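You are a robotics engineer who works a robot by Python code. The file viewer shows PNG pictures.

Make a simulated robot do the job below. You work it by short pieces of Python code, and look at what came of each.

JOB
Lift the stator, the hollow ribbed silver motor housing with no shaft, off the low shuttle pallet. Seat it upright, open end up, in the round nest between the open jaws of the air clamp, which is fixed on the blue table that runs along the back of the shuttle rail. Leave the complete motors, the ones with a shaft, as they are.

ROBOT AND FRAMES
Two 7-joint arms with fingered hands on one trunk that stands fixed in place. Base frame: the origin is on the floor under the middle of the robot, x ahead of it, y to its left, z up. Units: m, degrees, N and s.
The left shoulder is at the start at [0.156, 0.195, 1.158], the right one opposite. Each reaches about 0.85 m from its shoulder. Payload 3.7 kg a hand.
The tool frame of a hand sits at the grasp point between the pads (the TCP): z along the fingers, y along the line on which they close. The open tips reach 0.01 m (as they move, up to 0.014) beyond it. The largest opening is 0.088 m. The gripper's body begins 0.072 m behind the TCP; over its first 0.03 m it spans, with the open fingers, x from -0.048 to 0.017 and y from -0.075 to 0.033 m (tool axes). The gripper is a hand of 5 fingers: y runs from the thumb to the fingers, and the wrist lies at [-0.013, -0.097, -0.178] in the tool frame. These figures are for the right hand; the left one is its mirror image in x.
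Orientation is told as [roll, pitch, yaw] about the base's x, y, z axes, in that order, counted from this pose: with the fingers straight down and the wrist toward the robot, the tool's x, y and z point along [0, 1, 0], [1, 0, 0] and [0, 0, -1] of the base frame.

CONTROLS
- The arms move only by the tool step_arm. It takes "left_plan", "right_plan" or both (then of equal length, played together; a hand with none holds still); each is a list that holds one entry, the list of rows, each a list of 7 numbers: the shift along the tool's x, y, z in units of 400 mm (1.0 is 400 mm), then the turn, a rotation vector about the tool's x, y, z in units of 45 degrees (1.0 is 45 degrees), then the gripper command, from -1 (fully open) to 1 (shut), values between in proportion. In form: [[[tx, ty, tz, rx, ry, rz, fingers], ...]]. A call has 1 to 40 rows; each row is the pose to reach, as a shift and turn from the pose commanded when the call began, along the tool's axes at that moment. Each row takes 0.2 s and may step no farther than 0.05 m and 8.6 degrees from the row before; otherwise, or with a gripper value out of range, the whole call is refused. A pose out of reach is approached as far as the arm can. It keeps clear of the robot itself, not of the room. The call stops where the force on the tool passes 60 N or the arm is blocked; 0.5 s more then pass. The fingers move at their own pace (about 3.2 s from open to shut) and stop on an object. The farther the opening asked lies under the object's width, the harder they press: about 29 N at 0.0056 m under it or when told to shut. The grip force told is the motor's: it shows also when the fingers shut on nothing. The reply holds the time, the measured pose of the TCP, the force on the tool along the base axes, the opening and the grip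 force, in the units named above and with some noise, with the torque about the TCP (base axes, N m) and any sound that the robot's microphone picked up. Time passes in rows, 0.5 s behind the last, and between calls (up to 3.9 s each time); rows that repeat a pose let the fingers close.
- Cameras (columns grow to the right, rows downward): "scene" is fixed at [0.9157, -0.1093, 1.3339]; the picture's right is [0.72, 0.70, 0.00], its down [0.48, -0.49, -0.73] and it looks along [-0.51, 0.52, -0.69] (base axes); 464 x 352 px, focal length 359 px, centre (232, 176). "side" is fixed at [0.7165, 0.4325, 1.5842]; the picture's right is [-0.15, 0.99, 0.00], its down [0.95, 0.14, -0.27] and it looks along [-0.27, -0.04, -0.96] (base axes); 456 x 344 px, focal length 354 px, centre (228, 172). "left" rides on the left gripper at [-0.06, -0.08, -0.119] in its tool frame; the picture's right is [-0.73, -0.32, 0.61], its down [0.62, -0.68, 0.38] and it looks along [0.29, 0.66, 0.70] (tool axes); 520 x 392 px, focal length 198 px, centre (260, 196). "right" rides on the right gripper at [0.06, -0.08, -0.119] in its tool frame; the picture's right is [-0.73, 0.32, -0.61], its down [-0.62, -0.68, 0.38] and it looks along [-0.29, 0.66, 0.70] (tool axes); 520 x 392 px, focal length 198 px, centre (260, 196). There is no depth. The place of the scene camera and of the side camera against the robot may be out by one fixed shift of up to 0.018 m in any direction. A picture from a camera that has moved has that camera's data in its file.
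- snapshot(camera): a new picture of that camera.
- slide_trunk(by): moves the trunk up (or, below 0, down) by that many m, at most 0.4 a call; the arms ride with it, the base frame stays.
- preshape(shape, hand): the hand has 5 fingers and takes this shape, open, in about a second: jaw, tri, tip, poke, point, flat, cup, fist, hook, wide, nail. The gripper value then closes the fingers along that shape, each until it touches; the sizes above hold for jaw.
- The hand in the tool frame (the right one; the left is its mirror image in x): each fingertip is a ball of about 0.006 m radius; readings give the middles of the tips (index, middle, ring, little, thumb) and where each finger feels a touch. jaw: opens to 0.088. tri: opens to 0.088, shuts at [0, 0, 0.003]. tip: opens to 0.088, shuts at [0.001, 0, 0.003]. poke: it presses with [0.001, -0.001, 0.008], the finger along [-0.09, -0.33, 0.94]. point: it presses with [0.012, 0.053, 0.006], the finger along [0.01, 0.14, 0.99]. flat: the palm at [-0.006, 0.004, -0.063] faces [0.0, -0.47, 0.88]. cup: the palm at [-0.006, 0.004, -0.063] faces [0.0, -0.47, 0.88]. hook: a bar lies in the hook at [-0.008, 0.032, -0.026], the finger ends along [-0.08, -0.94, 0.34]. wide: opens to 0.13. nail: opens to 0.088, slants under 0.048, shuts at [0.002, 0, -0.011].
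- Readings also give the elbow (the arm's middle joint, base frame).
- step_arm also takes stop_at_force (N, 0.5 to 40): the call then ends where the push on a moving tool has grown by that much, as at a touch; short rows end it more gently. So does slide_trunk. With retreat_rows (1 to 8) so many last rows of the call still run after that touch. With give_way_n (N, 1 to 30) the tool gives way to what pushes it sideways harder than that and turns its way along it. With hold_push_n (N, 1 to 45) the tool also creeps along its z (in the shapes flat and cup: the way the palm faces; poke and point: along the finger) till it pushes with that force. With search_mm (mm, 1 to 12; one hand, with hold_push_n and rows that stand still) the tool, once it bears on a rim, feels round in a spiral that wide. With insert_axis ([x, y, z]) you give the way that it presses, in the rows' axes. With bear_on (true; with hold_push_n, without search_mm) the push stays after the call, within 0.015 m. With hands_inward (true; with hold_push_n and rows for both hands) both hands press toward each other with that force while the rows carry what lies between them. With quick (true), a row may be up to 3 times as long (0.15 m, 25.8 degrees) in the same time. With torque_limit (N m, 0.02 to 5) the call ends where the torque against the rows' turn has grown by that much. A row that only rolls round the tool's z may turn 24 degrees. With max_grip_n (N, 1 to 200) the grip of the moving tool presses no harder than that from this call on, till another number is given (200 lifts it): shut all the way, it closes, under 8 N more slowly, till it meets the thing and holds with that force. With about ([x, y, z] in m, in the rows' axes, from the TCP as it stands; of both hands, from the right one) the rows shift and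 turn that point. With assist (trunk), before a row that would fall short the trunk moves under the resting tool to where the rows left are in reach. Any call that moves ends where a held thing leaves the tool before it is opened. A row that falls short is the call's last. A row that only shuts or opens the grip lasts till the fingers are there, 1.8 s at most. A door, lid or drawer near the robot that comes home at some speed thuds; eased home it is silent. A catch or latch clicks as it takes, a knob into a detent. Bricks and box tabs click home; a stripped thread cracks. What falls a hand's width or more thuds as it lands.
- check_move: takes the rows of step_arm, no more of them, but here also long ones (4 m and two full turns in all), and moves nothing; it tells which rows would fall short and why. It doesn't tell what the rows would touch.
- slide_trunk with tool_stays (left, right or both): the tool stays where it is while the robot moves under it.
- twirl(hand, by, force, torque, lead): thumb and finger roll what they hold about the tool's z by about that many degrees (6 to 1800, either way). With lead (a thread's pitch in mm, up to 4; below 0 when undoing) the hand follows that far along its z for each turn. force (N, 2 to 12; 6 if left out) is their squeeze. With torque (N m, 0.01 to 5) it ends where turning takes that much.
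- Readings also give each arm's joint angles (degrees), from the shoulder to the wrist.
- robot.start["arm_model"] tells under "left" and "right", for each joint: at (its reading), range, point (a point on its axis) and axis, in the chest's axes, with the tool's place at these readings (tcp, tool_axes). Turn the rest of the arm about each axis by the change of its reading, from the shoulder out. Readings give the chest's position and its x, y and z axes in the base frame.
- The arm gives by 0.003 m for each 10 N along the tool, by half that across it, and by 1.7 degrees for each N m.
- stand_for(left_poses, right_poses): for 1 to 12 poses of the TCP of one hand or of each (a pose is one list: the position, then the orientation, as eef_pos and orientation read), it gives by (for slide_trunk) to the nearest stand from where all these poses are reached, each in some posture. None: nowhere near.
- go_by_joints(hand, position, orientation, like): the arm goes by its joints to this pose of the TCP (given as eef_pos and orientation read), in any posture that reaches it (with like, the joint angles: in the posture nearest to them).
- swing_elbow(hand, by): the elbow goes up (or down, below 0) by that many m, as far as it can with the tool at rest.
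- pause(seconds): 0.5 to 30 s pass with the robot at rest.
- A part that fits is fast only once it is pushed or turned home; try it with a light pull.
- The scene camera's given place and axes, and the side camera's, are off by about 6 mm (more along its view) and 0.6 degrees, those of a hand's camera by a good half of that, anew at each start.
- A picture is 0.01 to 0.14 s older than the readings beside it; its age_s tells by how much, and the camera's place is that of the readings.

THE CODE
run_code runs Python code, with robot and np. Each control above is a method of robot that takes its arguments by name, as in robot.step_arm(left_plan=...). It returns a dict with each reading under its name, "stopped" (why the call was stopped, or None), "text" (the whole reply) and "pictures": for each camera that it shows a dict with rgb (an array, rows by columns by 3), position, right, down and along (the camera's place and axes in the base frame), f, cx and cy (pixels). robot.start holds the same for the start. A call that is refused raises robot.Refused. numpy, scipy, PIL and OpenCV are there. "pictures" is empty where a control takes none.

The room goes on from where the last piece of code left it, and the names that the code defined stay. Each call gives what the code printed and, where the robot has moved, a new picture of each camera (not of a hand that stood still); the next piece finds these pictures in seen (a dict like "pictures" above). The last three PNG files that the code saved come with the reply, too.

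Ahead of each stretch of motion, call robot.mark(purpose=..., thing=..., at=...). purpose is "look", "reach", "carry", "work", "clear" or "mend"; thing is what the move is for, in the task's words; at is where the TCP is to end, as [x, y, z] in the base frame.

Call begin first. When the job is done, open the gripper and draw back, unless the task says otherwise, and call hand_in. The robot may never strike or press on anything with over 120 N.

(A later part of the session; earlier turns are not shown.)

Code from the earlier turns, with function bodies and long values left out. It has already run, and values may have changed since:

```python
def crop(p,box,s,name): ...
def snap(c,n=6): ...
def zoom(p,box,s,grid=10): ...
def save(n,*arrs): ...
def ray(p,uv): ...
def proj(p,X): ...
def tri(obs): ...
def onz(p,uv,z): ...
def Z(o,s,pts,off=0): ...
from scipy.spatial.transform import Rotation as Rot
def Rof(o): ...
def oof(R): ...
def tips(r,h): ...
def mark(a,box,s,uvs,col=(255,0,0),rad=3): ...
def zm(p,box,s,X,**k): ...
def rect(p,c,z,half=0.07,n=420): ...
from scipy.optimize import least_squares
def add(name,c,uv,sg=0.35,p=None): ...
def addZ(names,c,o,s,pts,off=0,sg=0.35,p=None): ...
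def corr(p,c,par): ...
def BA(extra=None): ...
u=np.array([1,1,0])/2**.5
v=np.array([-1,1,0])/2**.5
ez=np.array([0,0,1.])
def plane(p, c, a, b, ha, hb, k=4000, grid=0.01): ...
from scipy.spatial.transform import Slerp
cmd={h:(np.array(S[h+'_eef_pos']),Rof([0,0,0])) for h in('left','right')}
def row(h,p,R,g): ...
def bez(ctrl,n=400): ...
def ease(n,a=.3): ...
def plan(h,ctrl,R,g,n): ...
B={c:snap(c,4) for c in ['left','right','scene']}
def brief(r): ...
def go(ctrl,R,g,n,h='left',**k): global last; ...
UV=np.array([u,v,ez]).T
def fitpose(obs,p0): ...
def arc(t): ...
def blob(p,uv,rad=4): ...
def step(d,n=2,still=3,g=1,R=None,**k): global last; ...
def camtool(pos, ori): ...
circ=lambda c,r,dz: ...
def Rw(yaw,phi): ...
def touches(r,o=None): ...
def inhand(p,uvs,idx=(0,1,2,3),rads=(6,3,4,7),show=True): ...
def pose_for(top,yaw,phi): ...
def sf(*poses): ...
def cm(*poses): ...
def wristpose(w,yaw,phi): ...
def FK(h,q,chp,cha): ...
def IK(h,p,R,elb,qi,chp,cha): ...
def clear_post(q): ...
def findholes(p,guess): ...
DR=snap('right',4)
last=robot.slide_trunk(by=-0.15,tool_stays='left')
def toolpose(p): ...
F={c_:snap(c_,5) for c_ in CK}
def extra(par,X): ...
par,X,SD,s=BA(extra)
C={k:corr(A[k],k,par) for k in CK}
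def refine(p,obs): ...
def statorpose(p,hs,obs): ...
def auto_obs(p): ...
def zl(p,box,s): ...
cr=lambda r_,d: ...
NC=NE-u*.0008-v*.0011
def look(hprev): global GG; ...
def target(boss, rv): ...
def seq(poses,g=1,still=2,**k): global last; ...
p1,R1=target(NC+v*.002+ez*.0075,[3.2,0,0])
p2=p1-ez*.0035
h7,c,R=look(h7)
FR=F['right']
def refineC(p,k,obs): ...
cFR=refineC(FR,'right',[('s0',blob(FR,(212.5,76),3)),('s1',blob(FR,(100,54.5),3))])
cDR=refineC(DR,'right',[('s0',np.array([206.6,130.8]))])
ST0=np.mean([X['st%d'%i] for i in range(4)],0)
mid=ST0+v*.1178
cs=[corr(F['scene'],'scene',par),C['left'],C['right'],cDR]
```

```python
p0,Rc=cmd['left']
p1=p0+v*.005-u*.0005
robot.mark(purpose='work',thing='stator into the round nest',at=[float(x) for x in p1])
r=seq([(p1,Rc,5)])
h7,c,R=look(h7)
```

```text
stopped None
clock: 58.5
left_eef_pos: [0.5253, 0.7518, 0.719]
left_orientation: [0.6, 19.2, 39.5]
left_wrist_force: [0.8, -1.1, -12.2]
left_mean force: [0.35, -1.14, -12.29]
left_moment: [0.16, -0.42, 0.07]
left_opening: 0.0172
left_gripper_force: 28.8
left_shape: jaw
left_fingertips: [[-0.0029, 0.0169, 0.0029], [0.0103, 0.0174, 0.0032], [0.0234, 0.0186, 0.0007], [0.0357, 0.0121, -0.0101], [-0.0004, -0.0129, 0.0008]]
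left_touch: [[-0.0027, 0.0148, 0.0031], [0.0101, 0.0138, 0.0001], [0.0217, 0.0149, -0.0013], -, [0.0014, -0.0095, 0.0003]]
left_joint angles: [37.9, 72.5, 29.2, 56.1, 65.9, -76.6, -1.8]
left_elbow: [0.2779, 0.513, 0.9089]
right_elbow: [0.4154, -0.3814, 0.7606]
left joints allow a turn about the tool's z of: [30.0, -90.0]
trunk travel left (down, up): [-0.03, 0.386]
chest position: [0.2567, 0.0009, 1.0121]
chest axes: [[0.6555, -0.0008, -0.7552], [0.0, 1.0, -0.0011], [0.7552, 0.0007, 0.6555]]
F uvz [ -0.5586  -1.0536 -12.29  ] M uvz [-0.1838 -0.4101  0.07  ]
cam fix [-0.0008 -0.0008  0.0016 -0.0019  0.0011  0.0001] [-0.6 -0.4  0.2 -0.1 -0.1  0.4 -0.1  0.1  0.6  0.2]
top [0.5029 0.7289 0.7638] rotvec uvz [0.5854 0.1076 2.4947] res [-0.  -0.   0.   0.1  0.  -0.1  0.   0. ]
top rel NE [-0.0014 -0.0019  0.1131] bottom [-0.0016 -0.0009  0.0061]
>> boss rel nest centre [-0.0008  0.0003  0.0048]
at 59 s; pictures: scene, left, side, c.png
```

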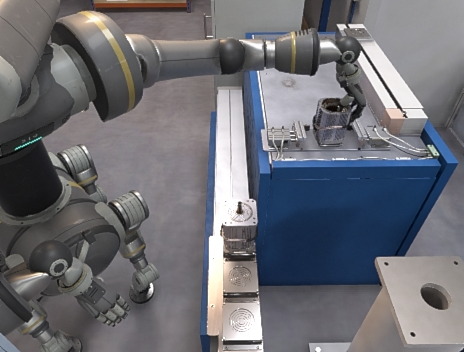

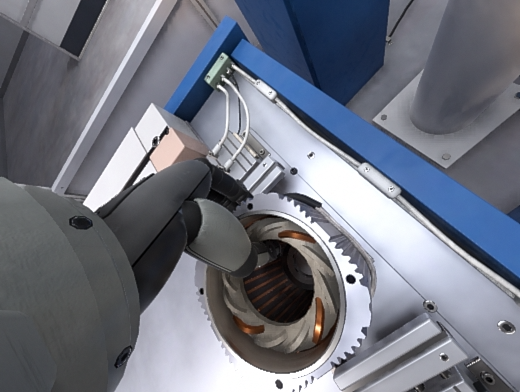

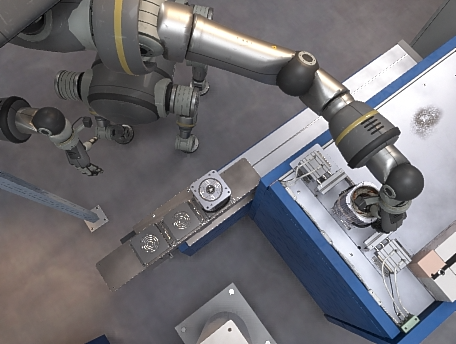

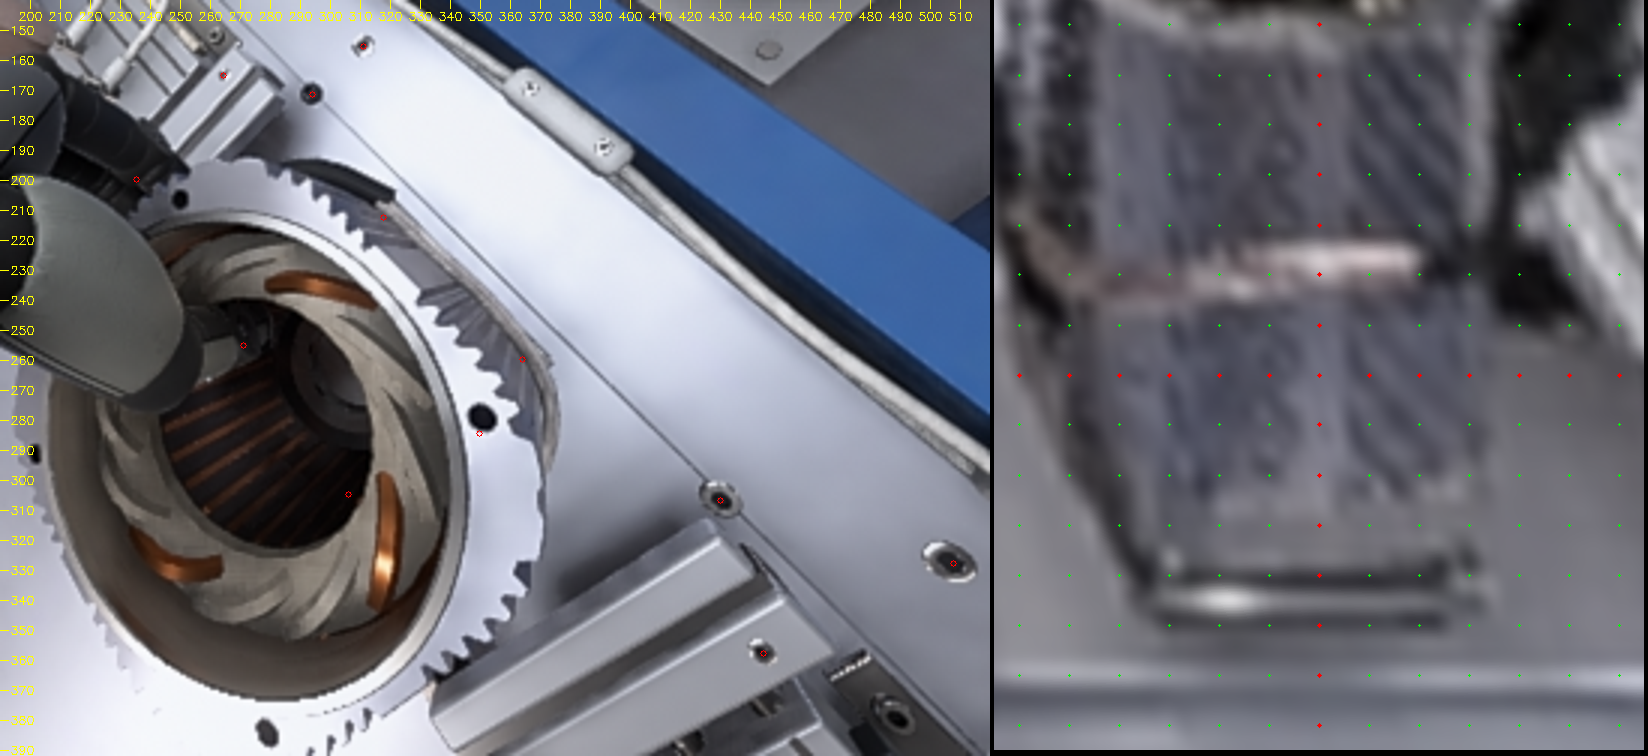

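```python
p0,Rc=cmd['left']
p1,R1=target(NC-u*.003-v*.0006+ez*.0125,[0.6,3.5,1.5])
R1=Rot.from_rotvec(u*-1.2,degrees=True).as_matrix()@R1
print(p0,p1,oof(R1),cm((p1,R1),(p1-ez*.012+u*.005,R1)))
robot.mark(purpose='work',thing='stator into the round nest',at=[float(x) for x in p1])
r=seq([(p0+ez*.005,Rc,2),(p1,R1,3)],still=0)
h7,c,R=look(h7)
```

```text
[0.5256 0.7544 0.7189] [0.5276 0.7545 0.7246] [-0.7686 22.8017 38.4047] every row is in reach
stopped None
clock: 60.2
left_eef_pos: [0.5272, 0.7537, 0.7235]
left_orientation: [-0.8, 22.6, 38.1]
left_wrist_force: [0.4, 0.6, -16.1]
left_moment: [0.28, -0.39, 0.01]
left_opening: 0.0173
left_gripper_force: 28.4
left_shape: jaw
left_fingertips: [[-0.0029, 0.0169, 0.0029], [0.0103, 0.0174, 0.0032], [0.0234, 0.0186, 0.0007], [0.0357, 0.0121, -0.0101], [0.0007, -0.0118, 0.0012]]
left_touch: [[-0.0029, 0.0152, 0.0023], [0.0093, 0.0146, 0.0028], [0.0215, 0.0154, -0.0004], -, [0.001, -0.0089, -0.0007]]
left_joint angles: [47.9, 75.6, 17.5, 49.3, 70.4, -78.2, -5.2]
left_elbow: [0.299, 0.5206, 0.9258]
right_elbow: [0.4154, -0.3814, 0.7606]
left joints allow a turn about the tool's z of: [20.0, -90.0]
trunk travel left (down, up): [-0.03, 0.386]
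chest position: [0.2569, 0.0012, 1.012]
chest axes: [[0.6553, -0.0011, -0.7553], [0.0, 1.0, -0.0015], [0.7553, 0.001, 0.6553]]
F uvz [  0.7071   0.1414 -16.1   ] M uvz [-0.0778 -0.4738  0.01  ]
cam fix [-0.0004 -0.0018  0.0011 -0.0019  0.0006  0.0001] [-0.6 -0.4  0.2 -0.2  0.   0.4 -0.   0.2  0.5 -0. ]
top [0.5059 0.7325 0.7685] rotvec uvz [1.5565 2.8601 0.4092] res [-0.  -0.   0.   0.1  0.  -0.1 -0.   0. ]
top rel NE [ 0.0032 -0.0015  0.1179] bottom [-0.0021  0.0014  0.0111]
>> boss rel nest centre [-0.0014  0.0025  0.0097]
at 60 s; pictures: scene, left, side, c.png
```

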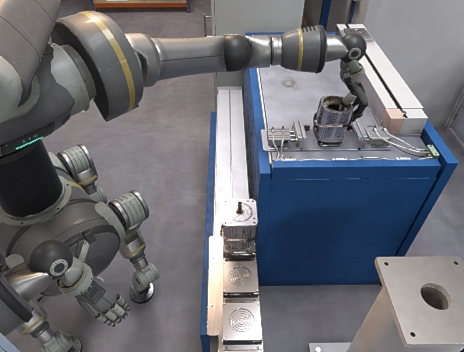

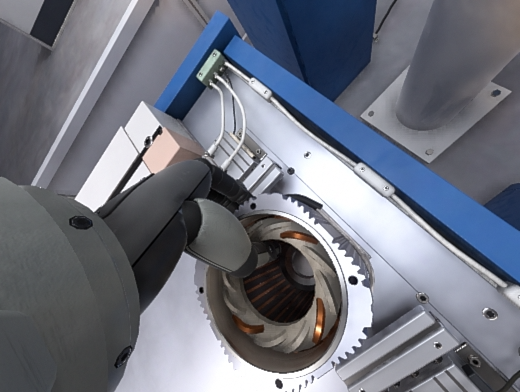

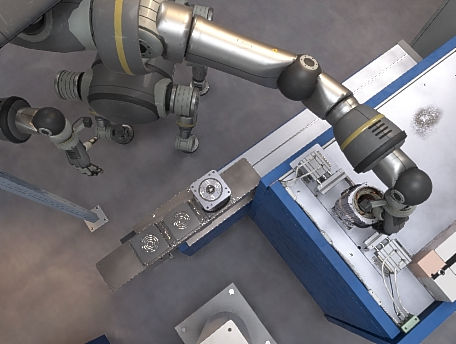

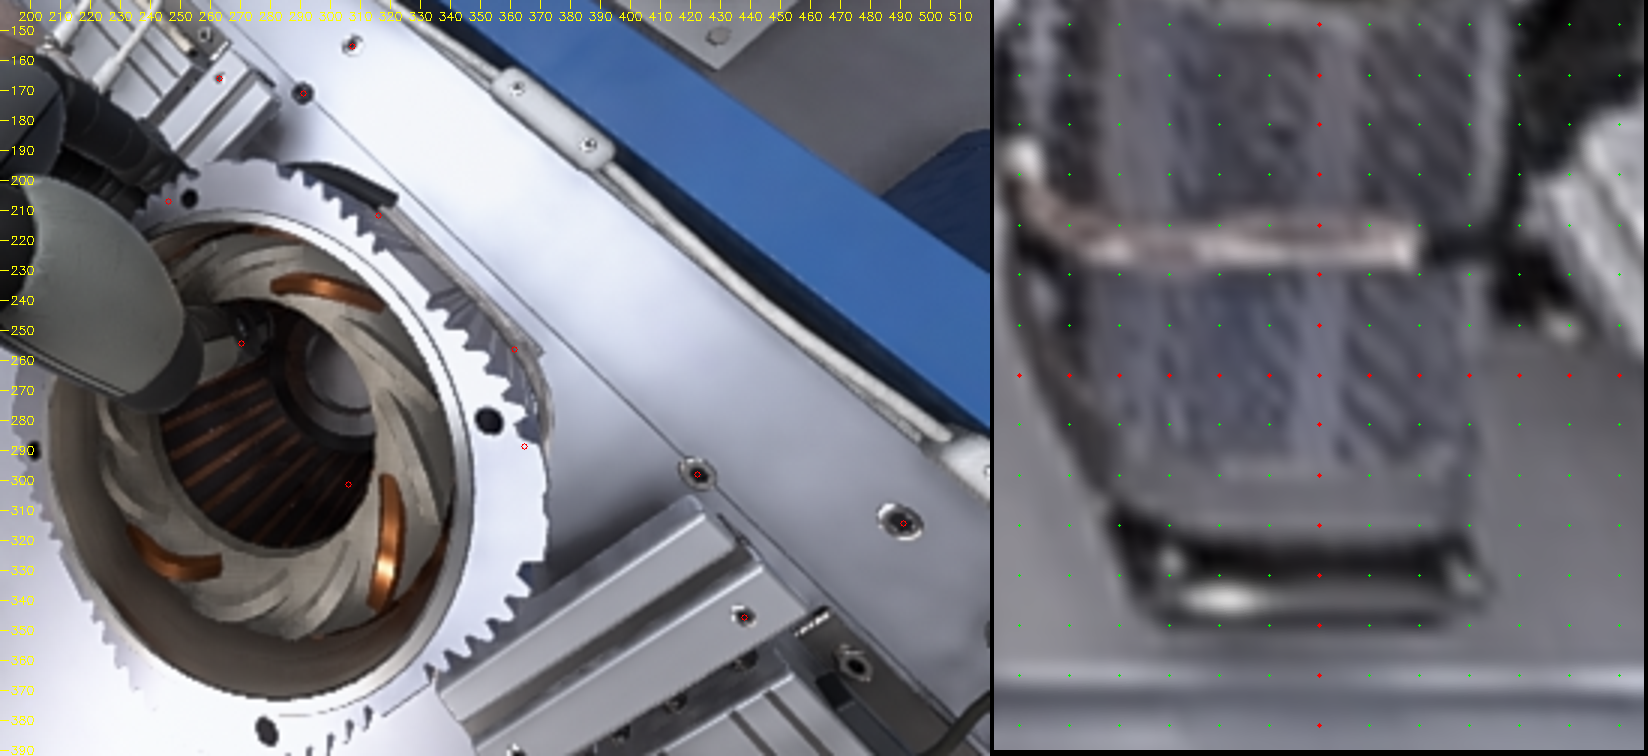

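```python
p0,Rc=cmd['left']
p1=p0-u*.0016-v*.0009-ez*.001;p2=p1-ez*.006
robot.mark(purpose='work',thing='stator into the round nest',at=[float(x) for x in p2])
r=seq([(p1,Rc,2),(p2,Rc,5)])
h7,c,R=look(h7)
```

```text
stopped None
clock: 62.2
left_eef_pos: [0.5278, 0.7514, 0.7193]
left_orientation: [-0.7, 23.1, 38.1]
left_wrist_force: [1.4, -0.8, -8.6]
left_mean force: [0.9, -0.17, -9.19]
left_moment: [0.16, -0.22, 0.0]
left_opening: 0.0173
left_gripper_force: 29.1
left_shape: jaw
left_fingertips: [[-0.0029, 0.0169, 0.0029], [0.0108, 0.0161, 0.0036], [0.0245, 0.018, -0.0005], [0.0357, 0.0121, -0.0101], [0.0007, -0.0118, 0.0012]]
left_touch: [[-0.0029, 0.0155, 0.0026], [0.0104, 0.0144, 0.0014], [0.0232, 0.0139, -0.0013], -, [0.0006, -0.0097, -0.0001]]
left_joint angles: [48.8, 75.2, 16.3, 49.1, 70.4, -78.1, -5.1]
left_elbow: [0.2992, 0.5203, 0.9205]
right_elbow: [0.4154, -0.3814, 0.7606]
left joints allow a turn about the tool's z of: [20.0, -90.0]
trunk travel left (down, up): [-0.03, 0.386]
chest position: [0.2566, 0.0007, 1.0121]
chest axes: [[0.6556, -0.0006, -0.7551], [0.0, 1.0, -0.0008], [0.7551, 0.0005, 0.6556]]
F uvz [ 0.5162 -0.7566 -9.19  ] M uvz [-0.0424 -0.2687  0.    ]
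cam fix [-0.0004 -0.0005  0.0005 -0.0018  0.0007 -0.0005] [-0.6 -0.5  0.1 -0.1  0.1  0.3 -0.2  0.1  0.6  0.2]
top [0.5071 0.7315 0.7663] rotvec uvz [1.9009 4.2    0.5935] res [-0.  -0.   0.   0.1  0.1 -0.1 -0.1  0. ]
top rel NE [ 0.0034 -0.0031  0.1157] bottom [-0.0044  0.0004  0.009 ]
>> boss rel nest centre [-0.0037  0.0016  0.0077]
at 62 s; pictures: scene, left, side, c.png
```

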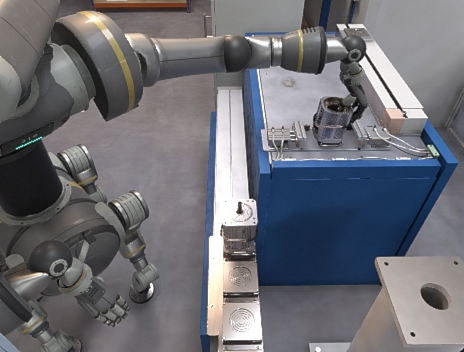

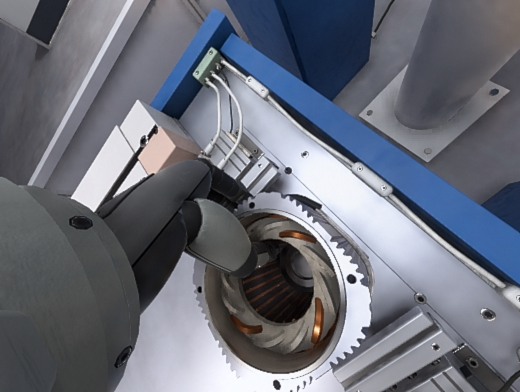

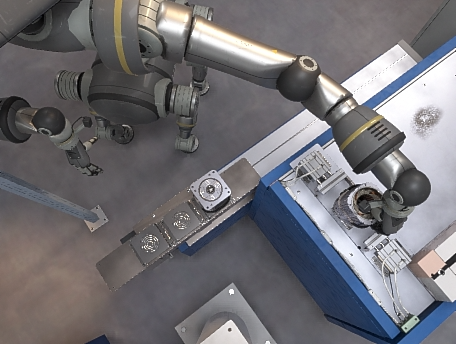

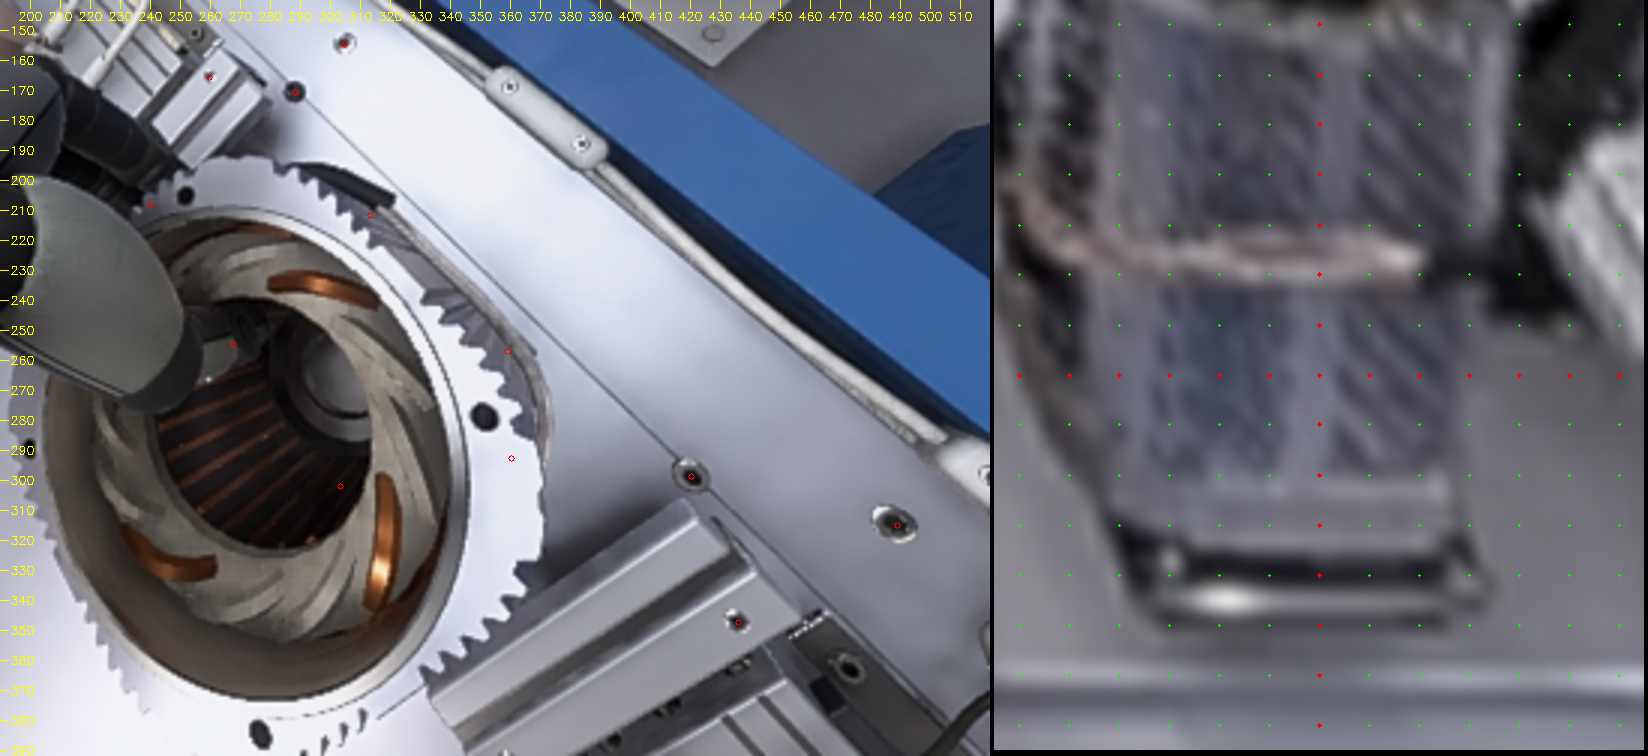

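```python
pfree,Rfree=p0,Rc
bfree=NC+UV@np.array([-.0014,.0025,.0097]);Rs_free=Rot.from_rotvec(UV@np.array([1.5565,2.8601,.4092]),degrees=True)
def from_free(b,rv):
    dR=(Rot.from_rotvec(UV@np.array(rv),degrees=True)*Rs_free.inv()).as_matrix()
    return NC+UV@np.array(b)+dR@(pfree-bfree),dR@Rfree
Pa=from_free([-.0028,.0015,.0088],[1.5,2.8,.4]);Pb=from_free([-.0002,.0003,.0085],[.6,1.,.3]);Pc=from_free([-.0002,.0003,.0045],[.2,.2,.3]);Pd=from_free([-.0004,.0008,-.0015],[.2,.0,.3])
robot.mark(purpose='work',thing='stator into the round nest',at=[float(x) for x in Pd[0]])
r=seq([(*Pa,2),(*Pb,3),(*Pc,3),(*Pd,3)])
h7,c,R=look(h7)
```

```text
stopped None
clock: 65.3
left_eef_pos: [0.5278, 0.7506, 0.7198]
left_orientation: [-1.8, 19.7, 38.0]
left_wrist_force: [5.6, 2.9, -5.4]
left_mean force: [5.2, 2.33, -4.5]
left_moment: [0.25, -0.13, 0.15]
left_opening: 0.0168
left_gripper_force: 28.8
left_shape: jaw
left_fingertips: [[-0.007, 0.0172, 0.004], [0.0106, 0.0171, 0.003], [0.0245, 0.018, -0.0005], [0.0357, 0.0121, -0.0101], [-0.0007, -0.0128, 0.0011]]
left_touch: [[-0.0077, 0.0151, 0.0035], [0.0104, 0.0144, 0.0025], [0.0242, 0.0152, -0.0004], -, [-0.0002, -0.0078, 0.0005]]
left_joint angles: [40.2, 73.2, 27.1, 53.7, 68.8, -76.7, -3.8]
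left_elbow: [0.2822, 0.5176, 0.9119]
right_elbow: [0.4154, -0.3814, 0.7606]
left joints allow a turn about the tool's z of: [30.0, -100.0]
trunk travel left (down, up): [-0.03, 0.386]
chest position: [0.2566, 0.0004, 1.0121]
chest axes: [[0.6556, -0.0005, -0.7551], [0.0, 1.0, -0.0006], [0.7551, 0.0004, 0.6556]]
F uvz [ 5.3245 -2.0294 -4.5   ] M uvz [ 0.0849 -0.2687  0.15  ]
cam fix [-0.0002 -0.002   0.0019 -0.0025  0.0006 -0.0011] [-0.6 -0.3  0.2 -0.4  0.1  0.3 -0.2  0.2  0.6  0.1]
top [0.5064 0.7288 0.7662] rotvec uvz [ 2.2965  1.6959 -2.081 ] res [-0. -0.  0.  0.  0. -0. -0.  0.]
top rel NE [ 0.001  -0.0045  0.1156] bottom [-0.0021 -0.0001  0.0087]
>> boss rel nest centre [-0.0013  0.001   0.0074]
at 65 s; pictures: scene, left, side, c.png
```

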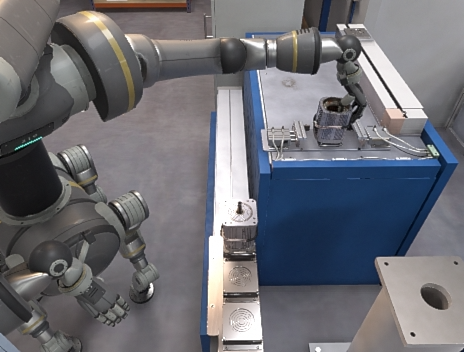

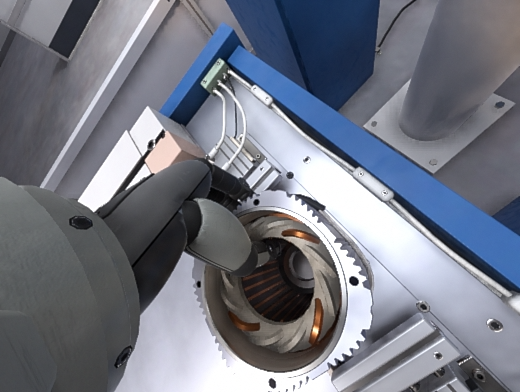

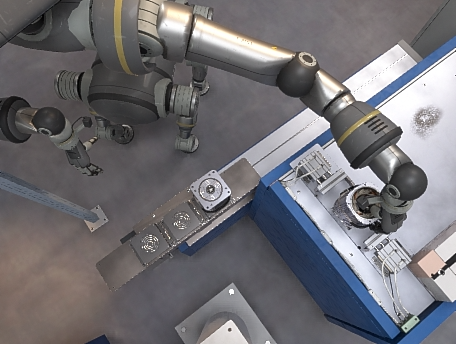

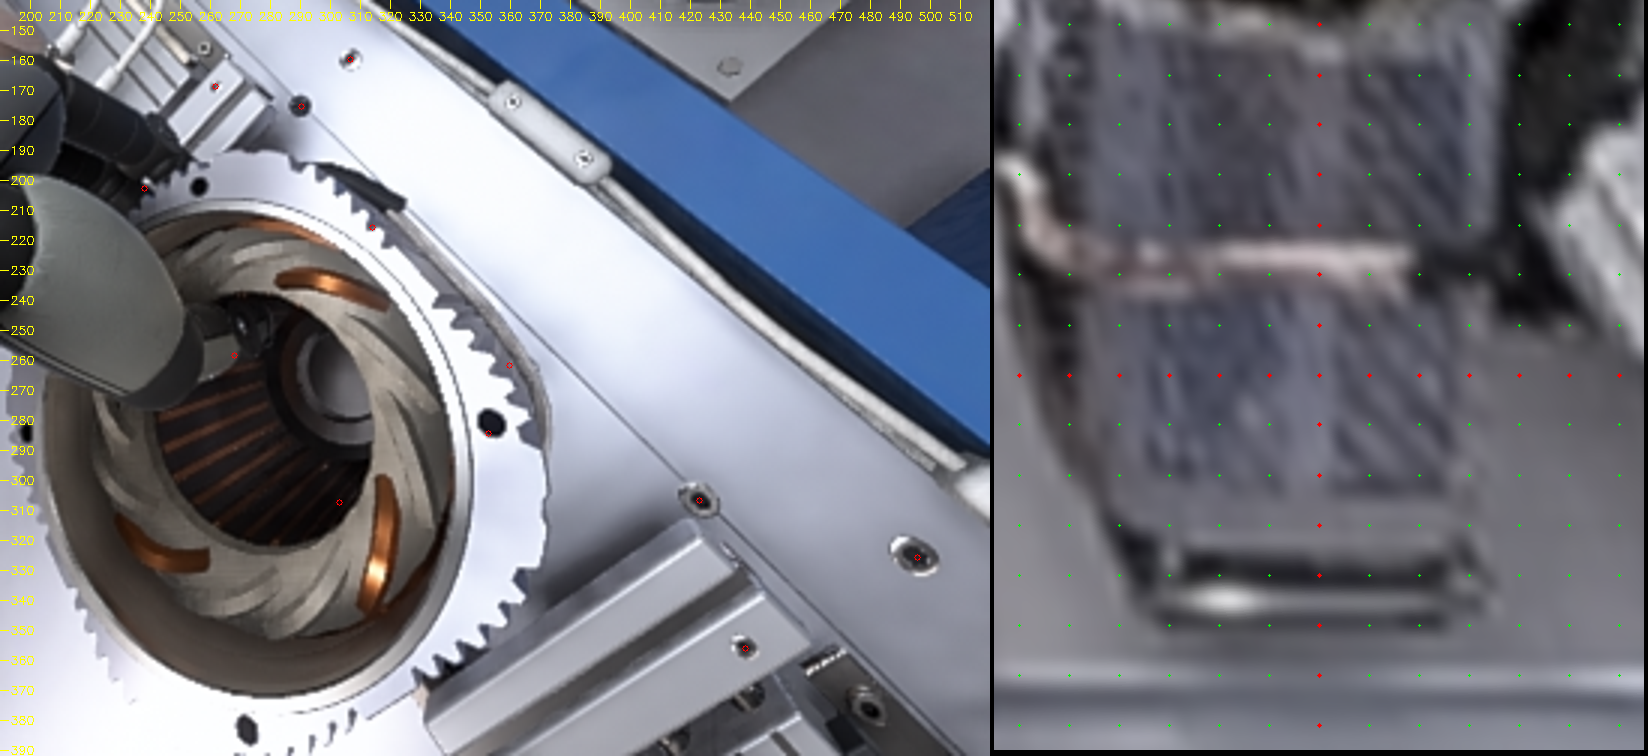

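```python
Pa=from_free([-.0002,.0003,.007],[.2,.2,.3]);Pb=from_free([.0008,-.0006,.0095],[.2,.2,.3])
robot.mark(purpose='work',thing='stator into the round nest',at=[float(x) for x in Pb[0]])
r=seq([(*Pa,3),(*Pb,2)],still=0)
h7,c,R=look(h7)
```

```text
stopped None
clock: 66.8
left_eef_pos: [0.5274, 0.7511, 0.7228]
left_orientation: [-1.9, 19.7, 37.8]
left_wrist_force: [-0.7, -0.2, -16.2]
left_moment: [0.34, -0.41, -0.03]
left_opening: 0.017
left_gripper_force: 29.2
left_shape: jaw
left_fingertips: [[-0.0017, 0.0177, 0.0041], [0.0095, 0.0175, 0.003], [0.0245, 0.018, -0.0005], [0.0357, 0.0121, -0.0101], [0.0024, -0.0119, 0.001]]
left_touch: [[-0.0018, 0.016, 0.0023], [0.0074, 0.0147, 0.0049], [0.023, 0.0147, -0.0021], -, [0.0023, -0.0076, -0.0003]]
left_joint angles: [40.1, 73.5, 27.7, 53.6, 69.0, -77.3, -4.1]
left_elbow: [0.2799, 0.5184, 0.9157]
right_elbow: [0.4154, -0.3814, 0.7606]
left joints allow a turn about the tool's z of: [20.0, -90.0]
trunk travel left (down, up): [-0.03, 0.386]
chest position: [0.2569, 0.0012, 1.012]
chest axes: [[0.6553, -0.0011, -0.7554], [0.0, 1.0, -0.0014], [0.7554, 0.0009, 0.6553]]
F uvz [ -0.6364   0.3536 -16.2   ] M uvz [-0.0495 -0.5303 -0.03  ]
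cam fix [-0.0013 -0.0001  0.0019 -0.0015  0.0011 -0.0004] [-0.6 -0.3  0.1 -0.2 -0.   0.3 -0.2  0.2  0.6  0.1]
top [0.5047 0.73   0.7685] rotvec uvz [ 2.5659 -0.2181 -0.0009] res [ 0.  0.  0.  0.  0. -0. -0.  0.]
top rel NE [ 0.0007 -0.0024  0.1179] bottom [0.0011 0.0024 0.011 ]
>> boss rel nest centre [0.0019 0.0035 0.0096]
at 67 s; pictures: scene, left, side, c.png
```

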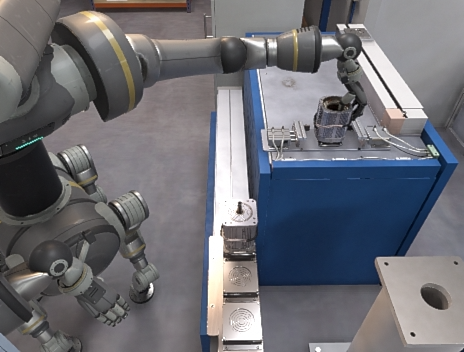

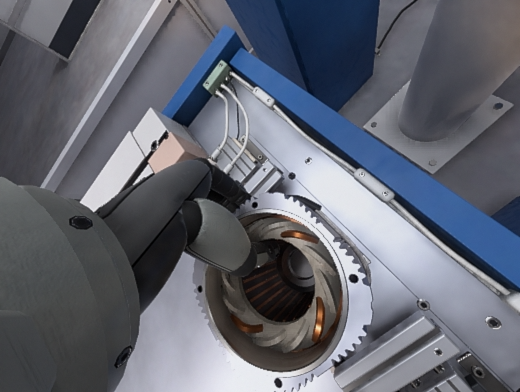

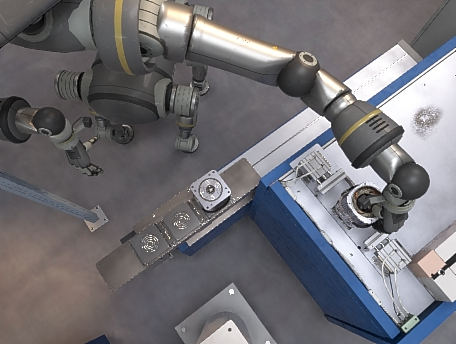

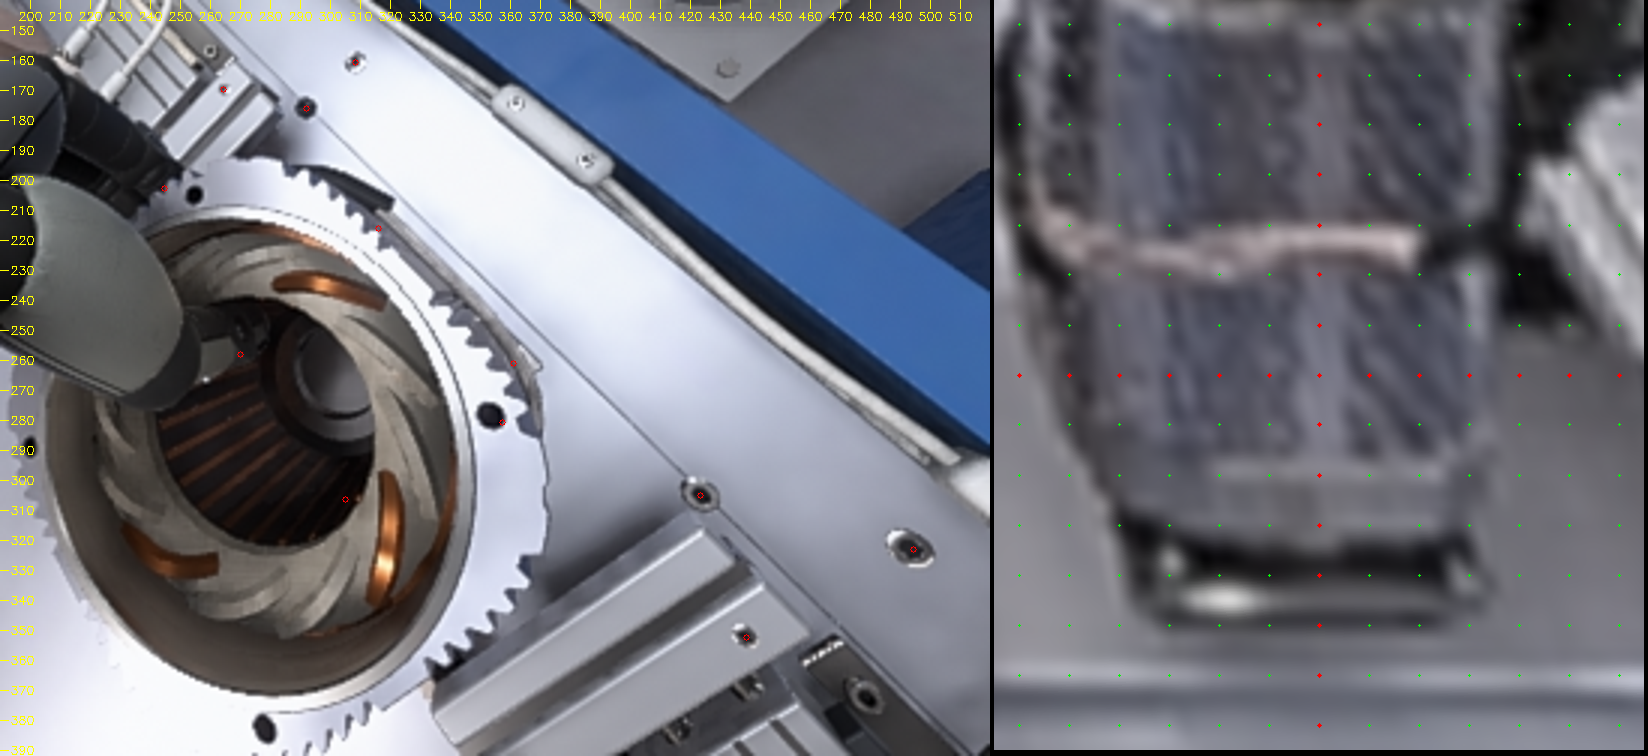

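```python
p1,R1=target(NC+u*.0002+v*.0000+ez*.0093,[.6,.2,0])
robot.mark(purpose='work',thing='stator into the round nest',at=[float(x) for x in p1-ez*.005])
r=seq([(p1,R1,4)],still=0)
h7,c,R=look(h7)
err=UV.T@(c-R[:,2]*.108-NC)-np.array([.0001,.0002,0])
if np.linalg.norm(err[:2])<.0015:
    p0,Rc=cmd['left'];pa=p0-u*err[0]-v*err[1]-ez*.0005
    r=seq([(pa,Rc,2),(pa-ez*.0065,Rc,5)])
    h7,c,R=look(h7)
```

```text
stopped None
clock: 67.9
left_eef_pos: [0.5278, 0.7495, 0.7238]
left_orientation: [-3.9, 20.0, 36.7]
left_wrist_force: [-0.7, -0.5, -16.8]
left_moment: [0.27, -0.41, -0.02]
left_opening: 0.017
left_gripper_force: 29.3
left_shape: jaw
left_fingertips: [[-0.004, 0.0183, 0.004], [0.0095, 0.0182, 0.0027], [0.0245, 0.018, -0.0005], [0.0357, 0.0121, -0.0101], [0.0024, -0.0119, 0.001]]
left_touch: [[-0.0042, 0.0158, 0.003], [0.0084, 0.0153, 0.0037], [0.0241, 0.0155, -0.0019], -, [0.0019, -0.0088, -0.0008]]
left_joint angles: [41.1, 73.3, 27.6, 52.4, 70.5, -77.8, -5.5]
left_elbow: [0.2874, 0.5198, 0.9127]
right_elbow: [0.4154, -0.3814, 0.7606]
left joints allow a turn about the tool's z of: [20.0, -90.0]
trunk travel left (down, up): [-0.03, 0.386]
chest position: [0.257, 0.0013, 1.012]
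chest axes: [[0.6553, -0.0011, -0.7554], [0.0, 1.0, -0.0015], [0.7554, 0.001, 0.6553]]
F uvz [ -0.8485   0.1414 -16.8   ] M uvz [-0.099  -0.4808 -0.02  ]
cam fix [-0.0005 -0.0004  0.001  -0.0003  0.0005  0.0004] [-0.7 -0.4  0.1 -0.3 -0.   0.4  0.2  0.2  0.3  0. ]
top [0.5032 0.7309 0.7677] rotvec uvz [ 0.497   0.3773 -3.0548] res [-0.  -0.   0.   0.1  0.  -0.1 -0.   0. ]
top rel NE [ 0.0002 -0.0008  0.1171] bottom [-0.0005  0.0002  0.0101]
>> boss rel nest centre [0.0003 0.0013 0.0087]
stopped None
clock: 69.7
left_eef_pos: [0.5283, 0.7488, 0.7202]
left_orientation: [-4.2, 20.1, 36.7]
left_wrist_force: [1.2, 4.6, -8.2]
left_mean force: [1.49, 3.44, -8.07]
left_moment: [0.17, -0.26, -0.03]
left_opening: 0.017
left_gripper_force: 29.2
left_shape: jaw
left_fingertips: [[-0.0029, 0.0187, 0.0038], [0.01, 0.0162, 0.0021], [0.0245, 0.018, -0.0005], [0.0357, 0.0121, -0.0101], [0.0004, -0.0117, 0.0011]]
left_touch: [[-0.0026, 0.0151, 0.0029], [0.0086, 0.0148, 0.0041], [0.0235, 0.0145, -0.0017], -, [0.0006, -0.008, 0.0005]]
left_joint angles: [41.9, 73.3, 26.5, 51.9, 70.7, -77.6, -5.6]
left_elbow: [0.2873, 0.5178, 0.9135]
right_elbow: [0.4154, -0.3814, 0.7606]
left joints allow a turn about the tool's z of: [20.0, -90.0]
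trunk travel left (down, up): [-0.03, 0.386]
chest position: [0.2565, 0.0008, 1.0122]
chest axes: [[0.6557, -0.0007, -0.755], [0.0, 1.0, -0.001], [0.755, 0.0006, 0.6557]]
F uvz [ 3.486   1.3789 -8.07  ] M uvz [-0.0636 -0.3041 -0.03  ]
cam fix [-0.0002 -0.0007  0.0016 -0.0018  0.0005 -0.0004] [-0.5 -0.3  0.1 -0.2  0.1  0.3 -0.2  0.1  0.6  0.1]
top [0.5047 0.7292 0.7668] rotvec uvz [ 0.3379  1.4126 -1.356 ] res [ 0.  0. -0.  0.  0. -0. -0.  0.]
top rel NE [ 0.0001 -0.003   0.1162] bottom [-0.0025 -0.0023  0.0092]
>> boss rel nest centre [-0.0017 -0.0012  0.0078]
at 70 s; pictures: scene, left, side, c.png
```

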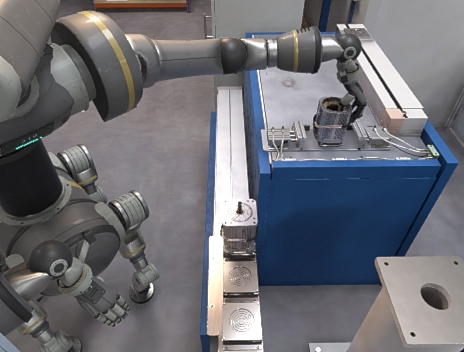

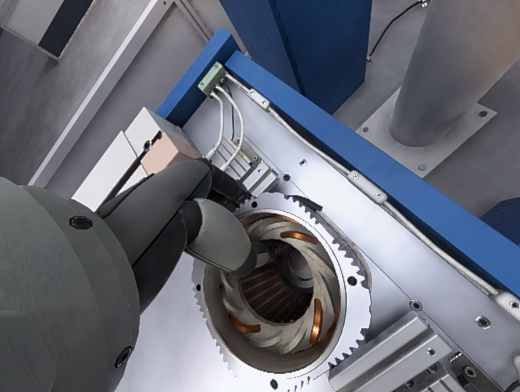

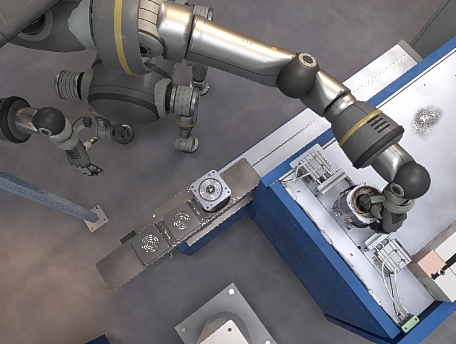

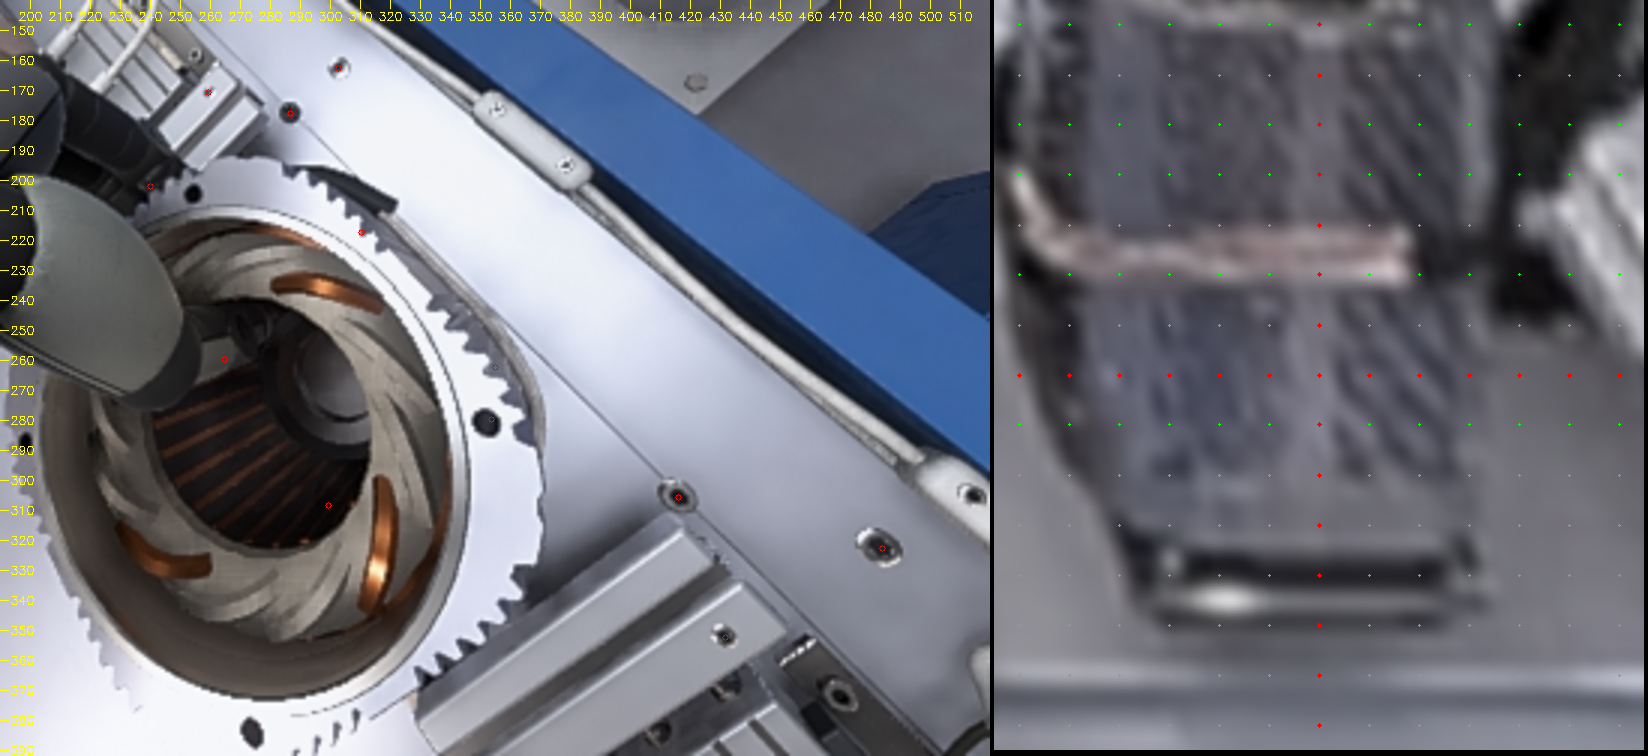

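```python
p0,Rc=cmd['left']
pa=p0+ez*.002+u*.001+v*.0003;pb=p0+ez*.002+u*.004+v*.0018
robot.mark(purpose='work',thing='stator into the round nest',at=[float(x) for x in pb])
r=seq([(pa,Rc,2),(pb,Rc,4)])
h7,c,R=look(h7)
```

```text
stopped None
clock: 71.4
left_eef_pos: [0.5299, 0.7522, 0.7189]
left_orientation: [-4.2, 20.2, 36.8]
left_wrist_force: [-1.6, -1.5, -16.1]
left_mean force: [-0.97, -1.36, -15.61]
left_moment: [0.2, -0.3, 0.01]
left_opening: 0.0169
left_gripper_force: 29.2
left_shape: jaw
left_fingertips: [[-0.0029, 0.0187, 0.0038], [0.0111, 0.0166, 0.0028], [0.0245, 0.018, -0.0005], [0.0357, 0.0121, -0.0101], [0.0004, -0.0117, 0.0011]]
left_touch: [[-0.0032, 0.0157, 0.0019], [0.0103, 0.0138, 0.0033], [0.0228, 0.0139, -0.0004], -, [0.0007, -0.0081, 0.0003]]
left_joint angles: [44.3, 73.7, 23.6, 50.3, 71.2, -77.0, -6.3]
left_elbow: [0.2914, 0.5186, 0.9144]
right_elbow: [0.4154, -0.3814, 0.7606]
left joints allow a turn about the tool's z of: [20.0, -90.0]
trunk travel left (down, up): [-0.03, 0.386]
chest position: [0.2569, 0.0011, 1.012]
chest axes: [[0.6553, -0.001, -0.7554], [0.0, 1.0, -0.0014], [0.7554, 0.0009, 0.6553]]
F uvz [ -1.6476  -0.2758 -15.61  ] M uvz [-0.0707 -0.3536  0.01  ]
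cam fix [-0.001  -0.0007  0.0015 -0.0021  0.001  -0.0008] [-0.6 -0.5  0.2 -0.2  0.1  0.3 -0.2  0.2  0.6  0.2]
top [0.5069 0.7309 0.764 ] rotvec uvz [ 0.6332  1.126  -0.0668] res [-0.  -0.   0.   0.1  0.  -0.1 -0.   0. ]
top rel NE [ 0.0028 -0.0033  0.1134] bottom [ 0.0007 -0.0021  0.0064]
>> boss rel nest centre [ 0.0015 -0.001   0.0051]
at 71 s; pictures: scene, side, c.png
```

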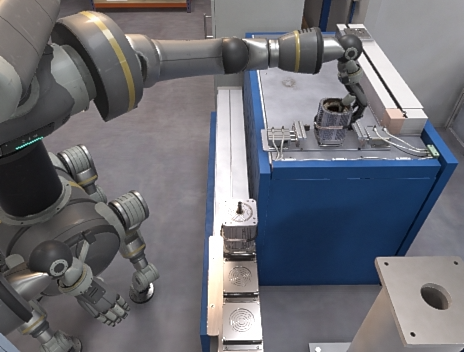

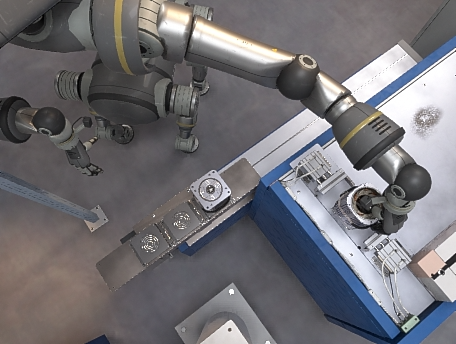

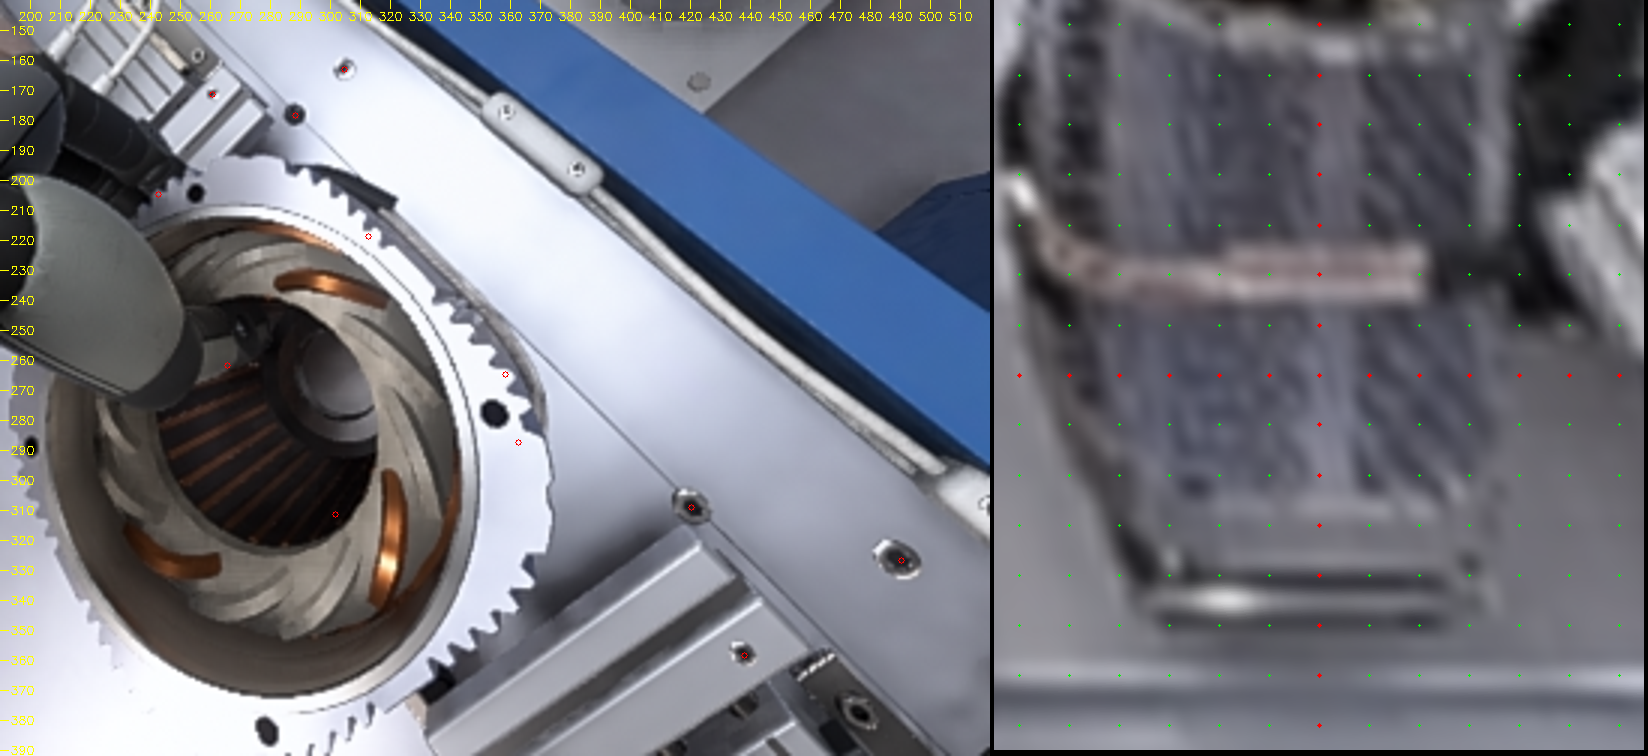

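```python
p0,Rc=cmd['left']
pa=p0-ez*.006-u*.0015+v*.0025
robot.mark(purpose='work',thing='stator into the round nest',at=[float(x) for x in pa])
r=seq([(pa,Rc,4)],still=0)
h7,c,R=look(h7)
b=UV.T@(c-R[:,2]*.108-NC)
if b[2]<.0055:
    robot.mark(purpose='clear',thing='stator',at=[float(x) for x in pa])
    last=robot.step_arm(left_plan=[[[0,0,0,0,0,0,0.05]]]);brief(last)
    h7,c,R=look(h7)
    print('tips in stator',(tips(last,'left')-c)@R)
```

```text
stopped None
clock: 72.4
left_eef_pos: [0.5293, 0.753, 0.7184]
left_orientation: [-4.1, 19.9, 36.8]
left_wrist_force: [1.9, -2.2, -6.0]
left_moment: [0.26, -0.37, -0.01]
left_opening: 0.0169
left_gripper_force: 29.3
left_shape: jaw
left_fingertips: [[-0.0029, 0.0187, 0.0038], [0.0111, 0.0166, 0.0028], [0.0234, 0.0172, -0.0003], [0.0357, 0.0121, -0.0101], [0.0004, -0.0117, 0.0011]]
left_touch: [[-0.0035, 0.0164, 0.0026], [0.0094, 0.0147, 0.0041], [0.023, 0.0133, -0.0007], -, [0.0002, -0.0087, -0.0002]]
left_joint angles: [44.3, 73.6, 23.7, 49.8, 71.3, -76.6, -6.8]
left_elbow: [0.2914, 0.5186, 0.9144]
right_elbow: [0.4158, -0.3822, 0.7635]
left joints allow a turn about the tool's z of: [20.0, -90.0]
trunk travel left (down, up): [-0.03, 0.386]
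chest position: [0.2564, 0.0012, 1.0135]
chest axes: [[0.6561, -0.0003, -0.7547], [0.0, 1.0, -0.0004], [0.7547, 0.0002, 0.6561]]
F uvz [-0.2121 -2.8991 -6.    ] M uvz [-0.0778 -0.4455 -0.01  ]
cam fix [-0.      0.0005  0.0022 -0.001   0.0003 -0.0001] [-0.7 -0.3  0.  -0.2  0.   0.3 -0.1  0.2  0.6  0. ]
top [0.5056 0.7317 0.7637] rotvec uvz [-0.102   0.9225  0.7497] res [-0.  -0.   0.   0.1  0.  -0.1  0.   0. ]
top rel NE [ 0.0025 -0.0018  0.1131] bottom [ 0.0008 -0.002   0.0061]
>> boss rel nest centre [ 0.0016 -0.0009  0.0048]
stopped None
clock: 75.4
left_eef_pos: [0.5302, 0.7538, 0.7166]
left_orientation: [-4.1, 19.9, 36.8]
left_wrist_force: [-0.1, -0.5, 0.3]
left_mean force: [-0.46, -1.29, -2.35]
left_moment: [0.02, -0.02, -0.03]
left_opening: 0.0429
left_gripper_force: 0.0
left_shape: jaw
left_fingertips: [[-0.0047, 0.0274, 0.0024], [0.0099, 0.0269, 0.0028], [0.0226, 0.0273, -0.0005], [0.0363, 0.0286, -0.0102], [-0.0001, -0.0281, 0.0022]]
left_joint angles: [46.8, 73.8, 21.1, 48.4, 71.5, -76.2, -7.4]
left_elbow: [0.2951, 0.5122, 0.9135]
right_elbow: [0.4153, -0.3804, 0.7618]
left joints allow a turn about the tool's z of: [20.0, -90.0]
trunk travel left (down, up): [-0.03, 0.386]
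chest position: [0.2561, 0.001, 1.0135]
chest axes: [[0.6561, 0.0, -0.7547], [0.0, 1.0, -0.0001], [0.7547, 0.0, 0.6561]]
cam fix [ 0.0007  0.0008  0.0005 -0.0112  0.0032 -0.0036] [ 0.9  0.8 -0.2 -0.1 -0.1  0.3 -2.7 -1.9  2.6  1.4]
top [0.5055 0.7316 0.7621] rotvec uvz [-0.2747  1.512   1.4887] res [-0.3 -0.1  0.1  0.3 -0.  -0.   0.2 -0.1]
top rel NE [ 0.0024 -0.0018  0.1114] bottom [-0.0005 -0.0024  0.0045]
>> boss rel nest centre [ 0.0003 -0.0013  0.0031]
tips in stator [[ 0.0585 -0.0114 -0.0552]
 [ 0.06    0.0031 -0.0563]
 [ 0.0633  0.0156 -0.0541]
 [ 0.0696  0.029  -0.0461]
 [ 0.0073  0.0018 -0.0378]]
at 75 s; pictures: scene, left, side, c.png
```

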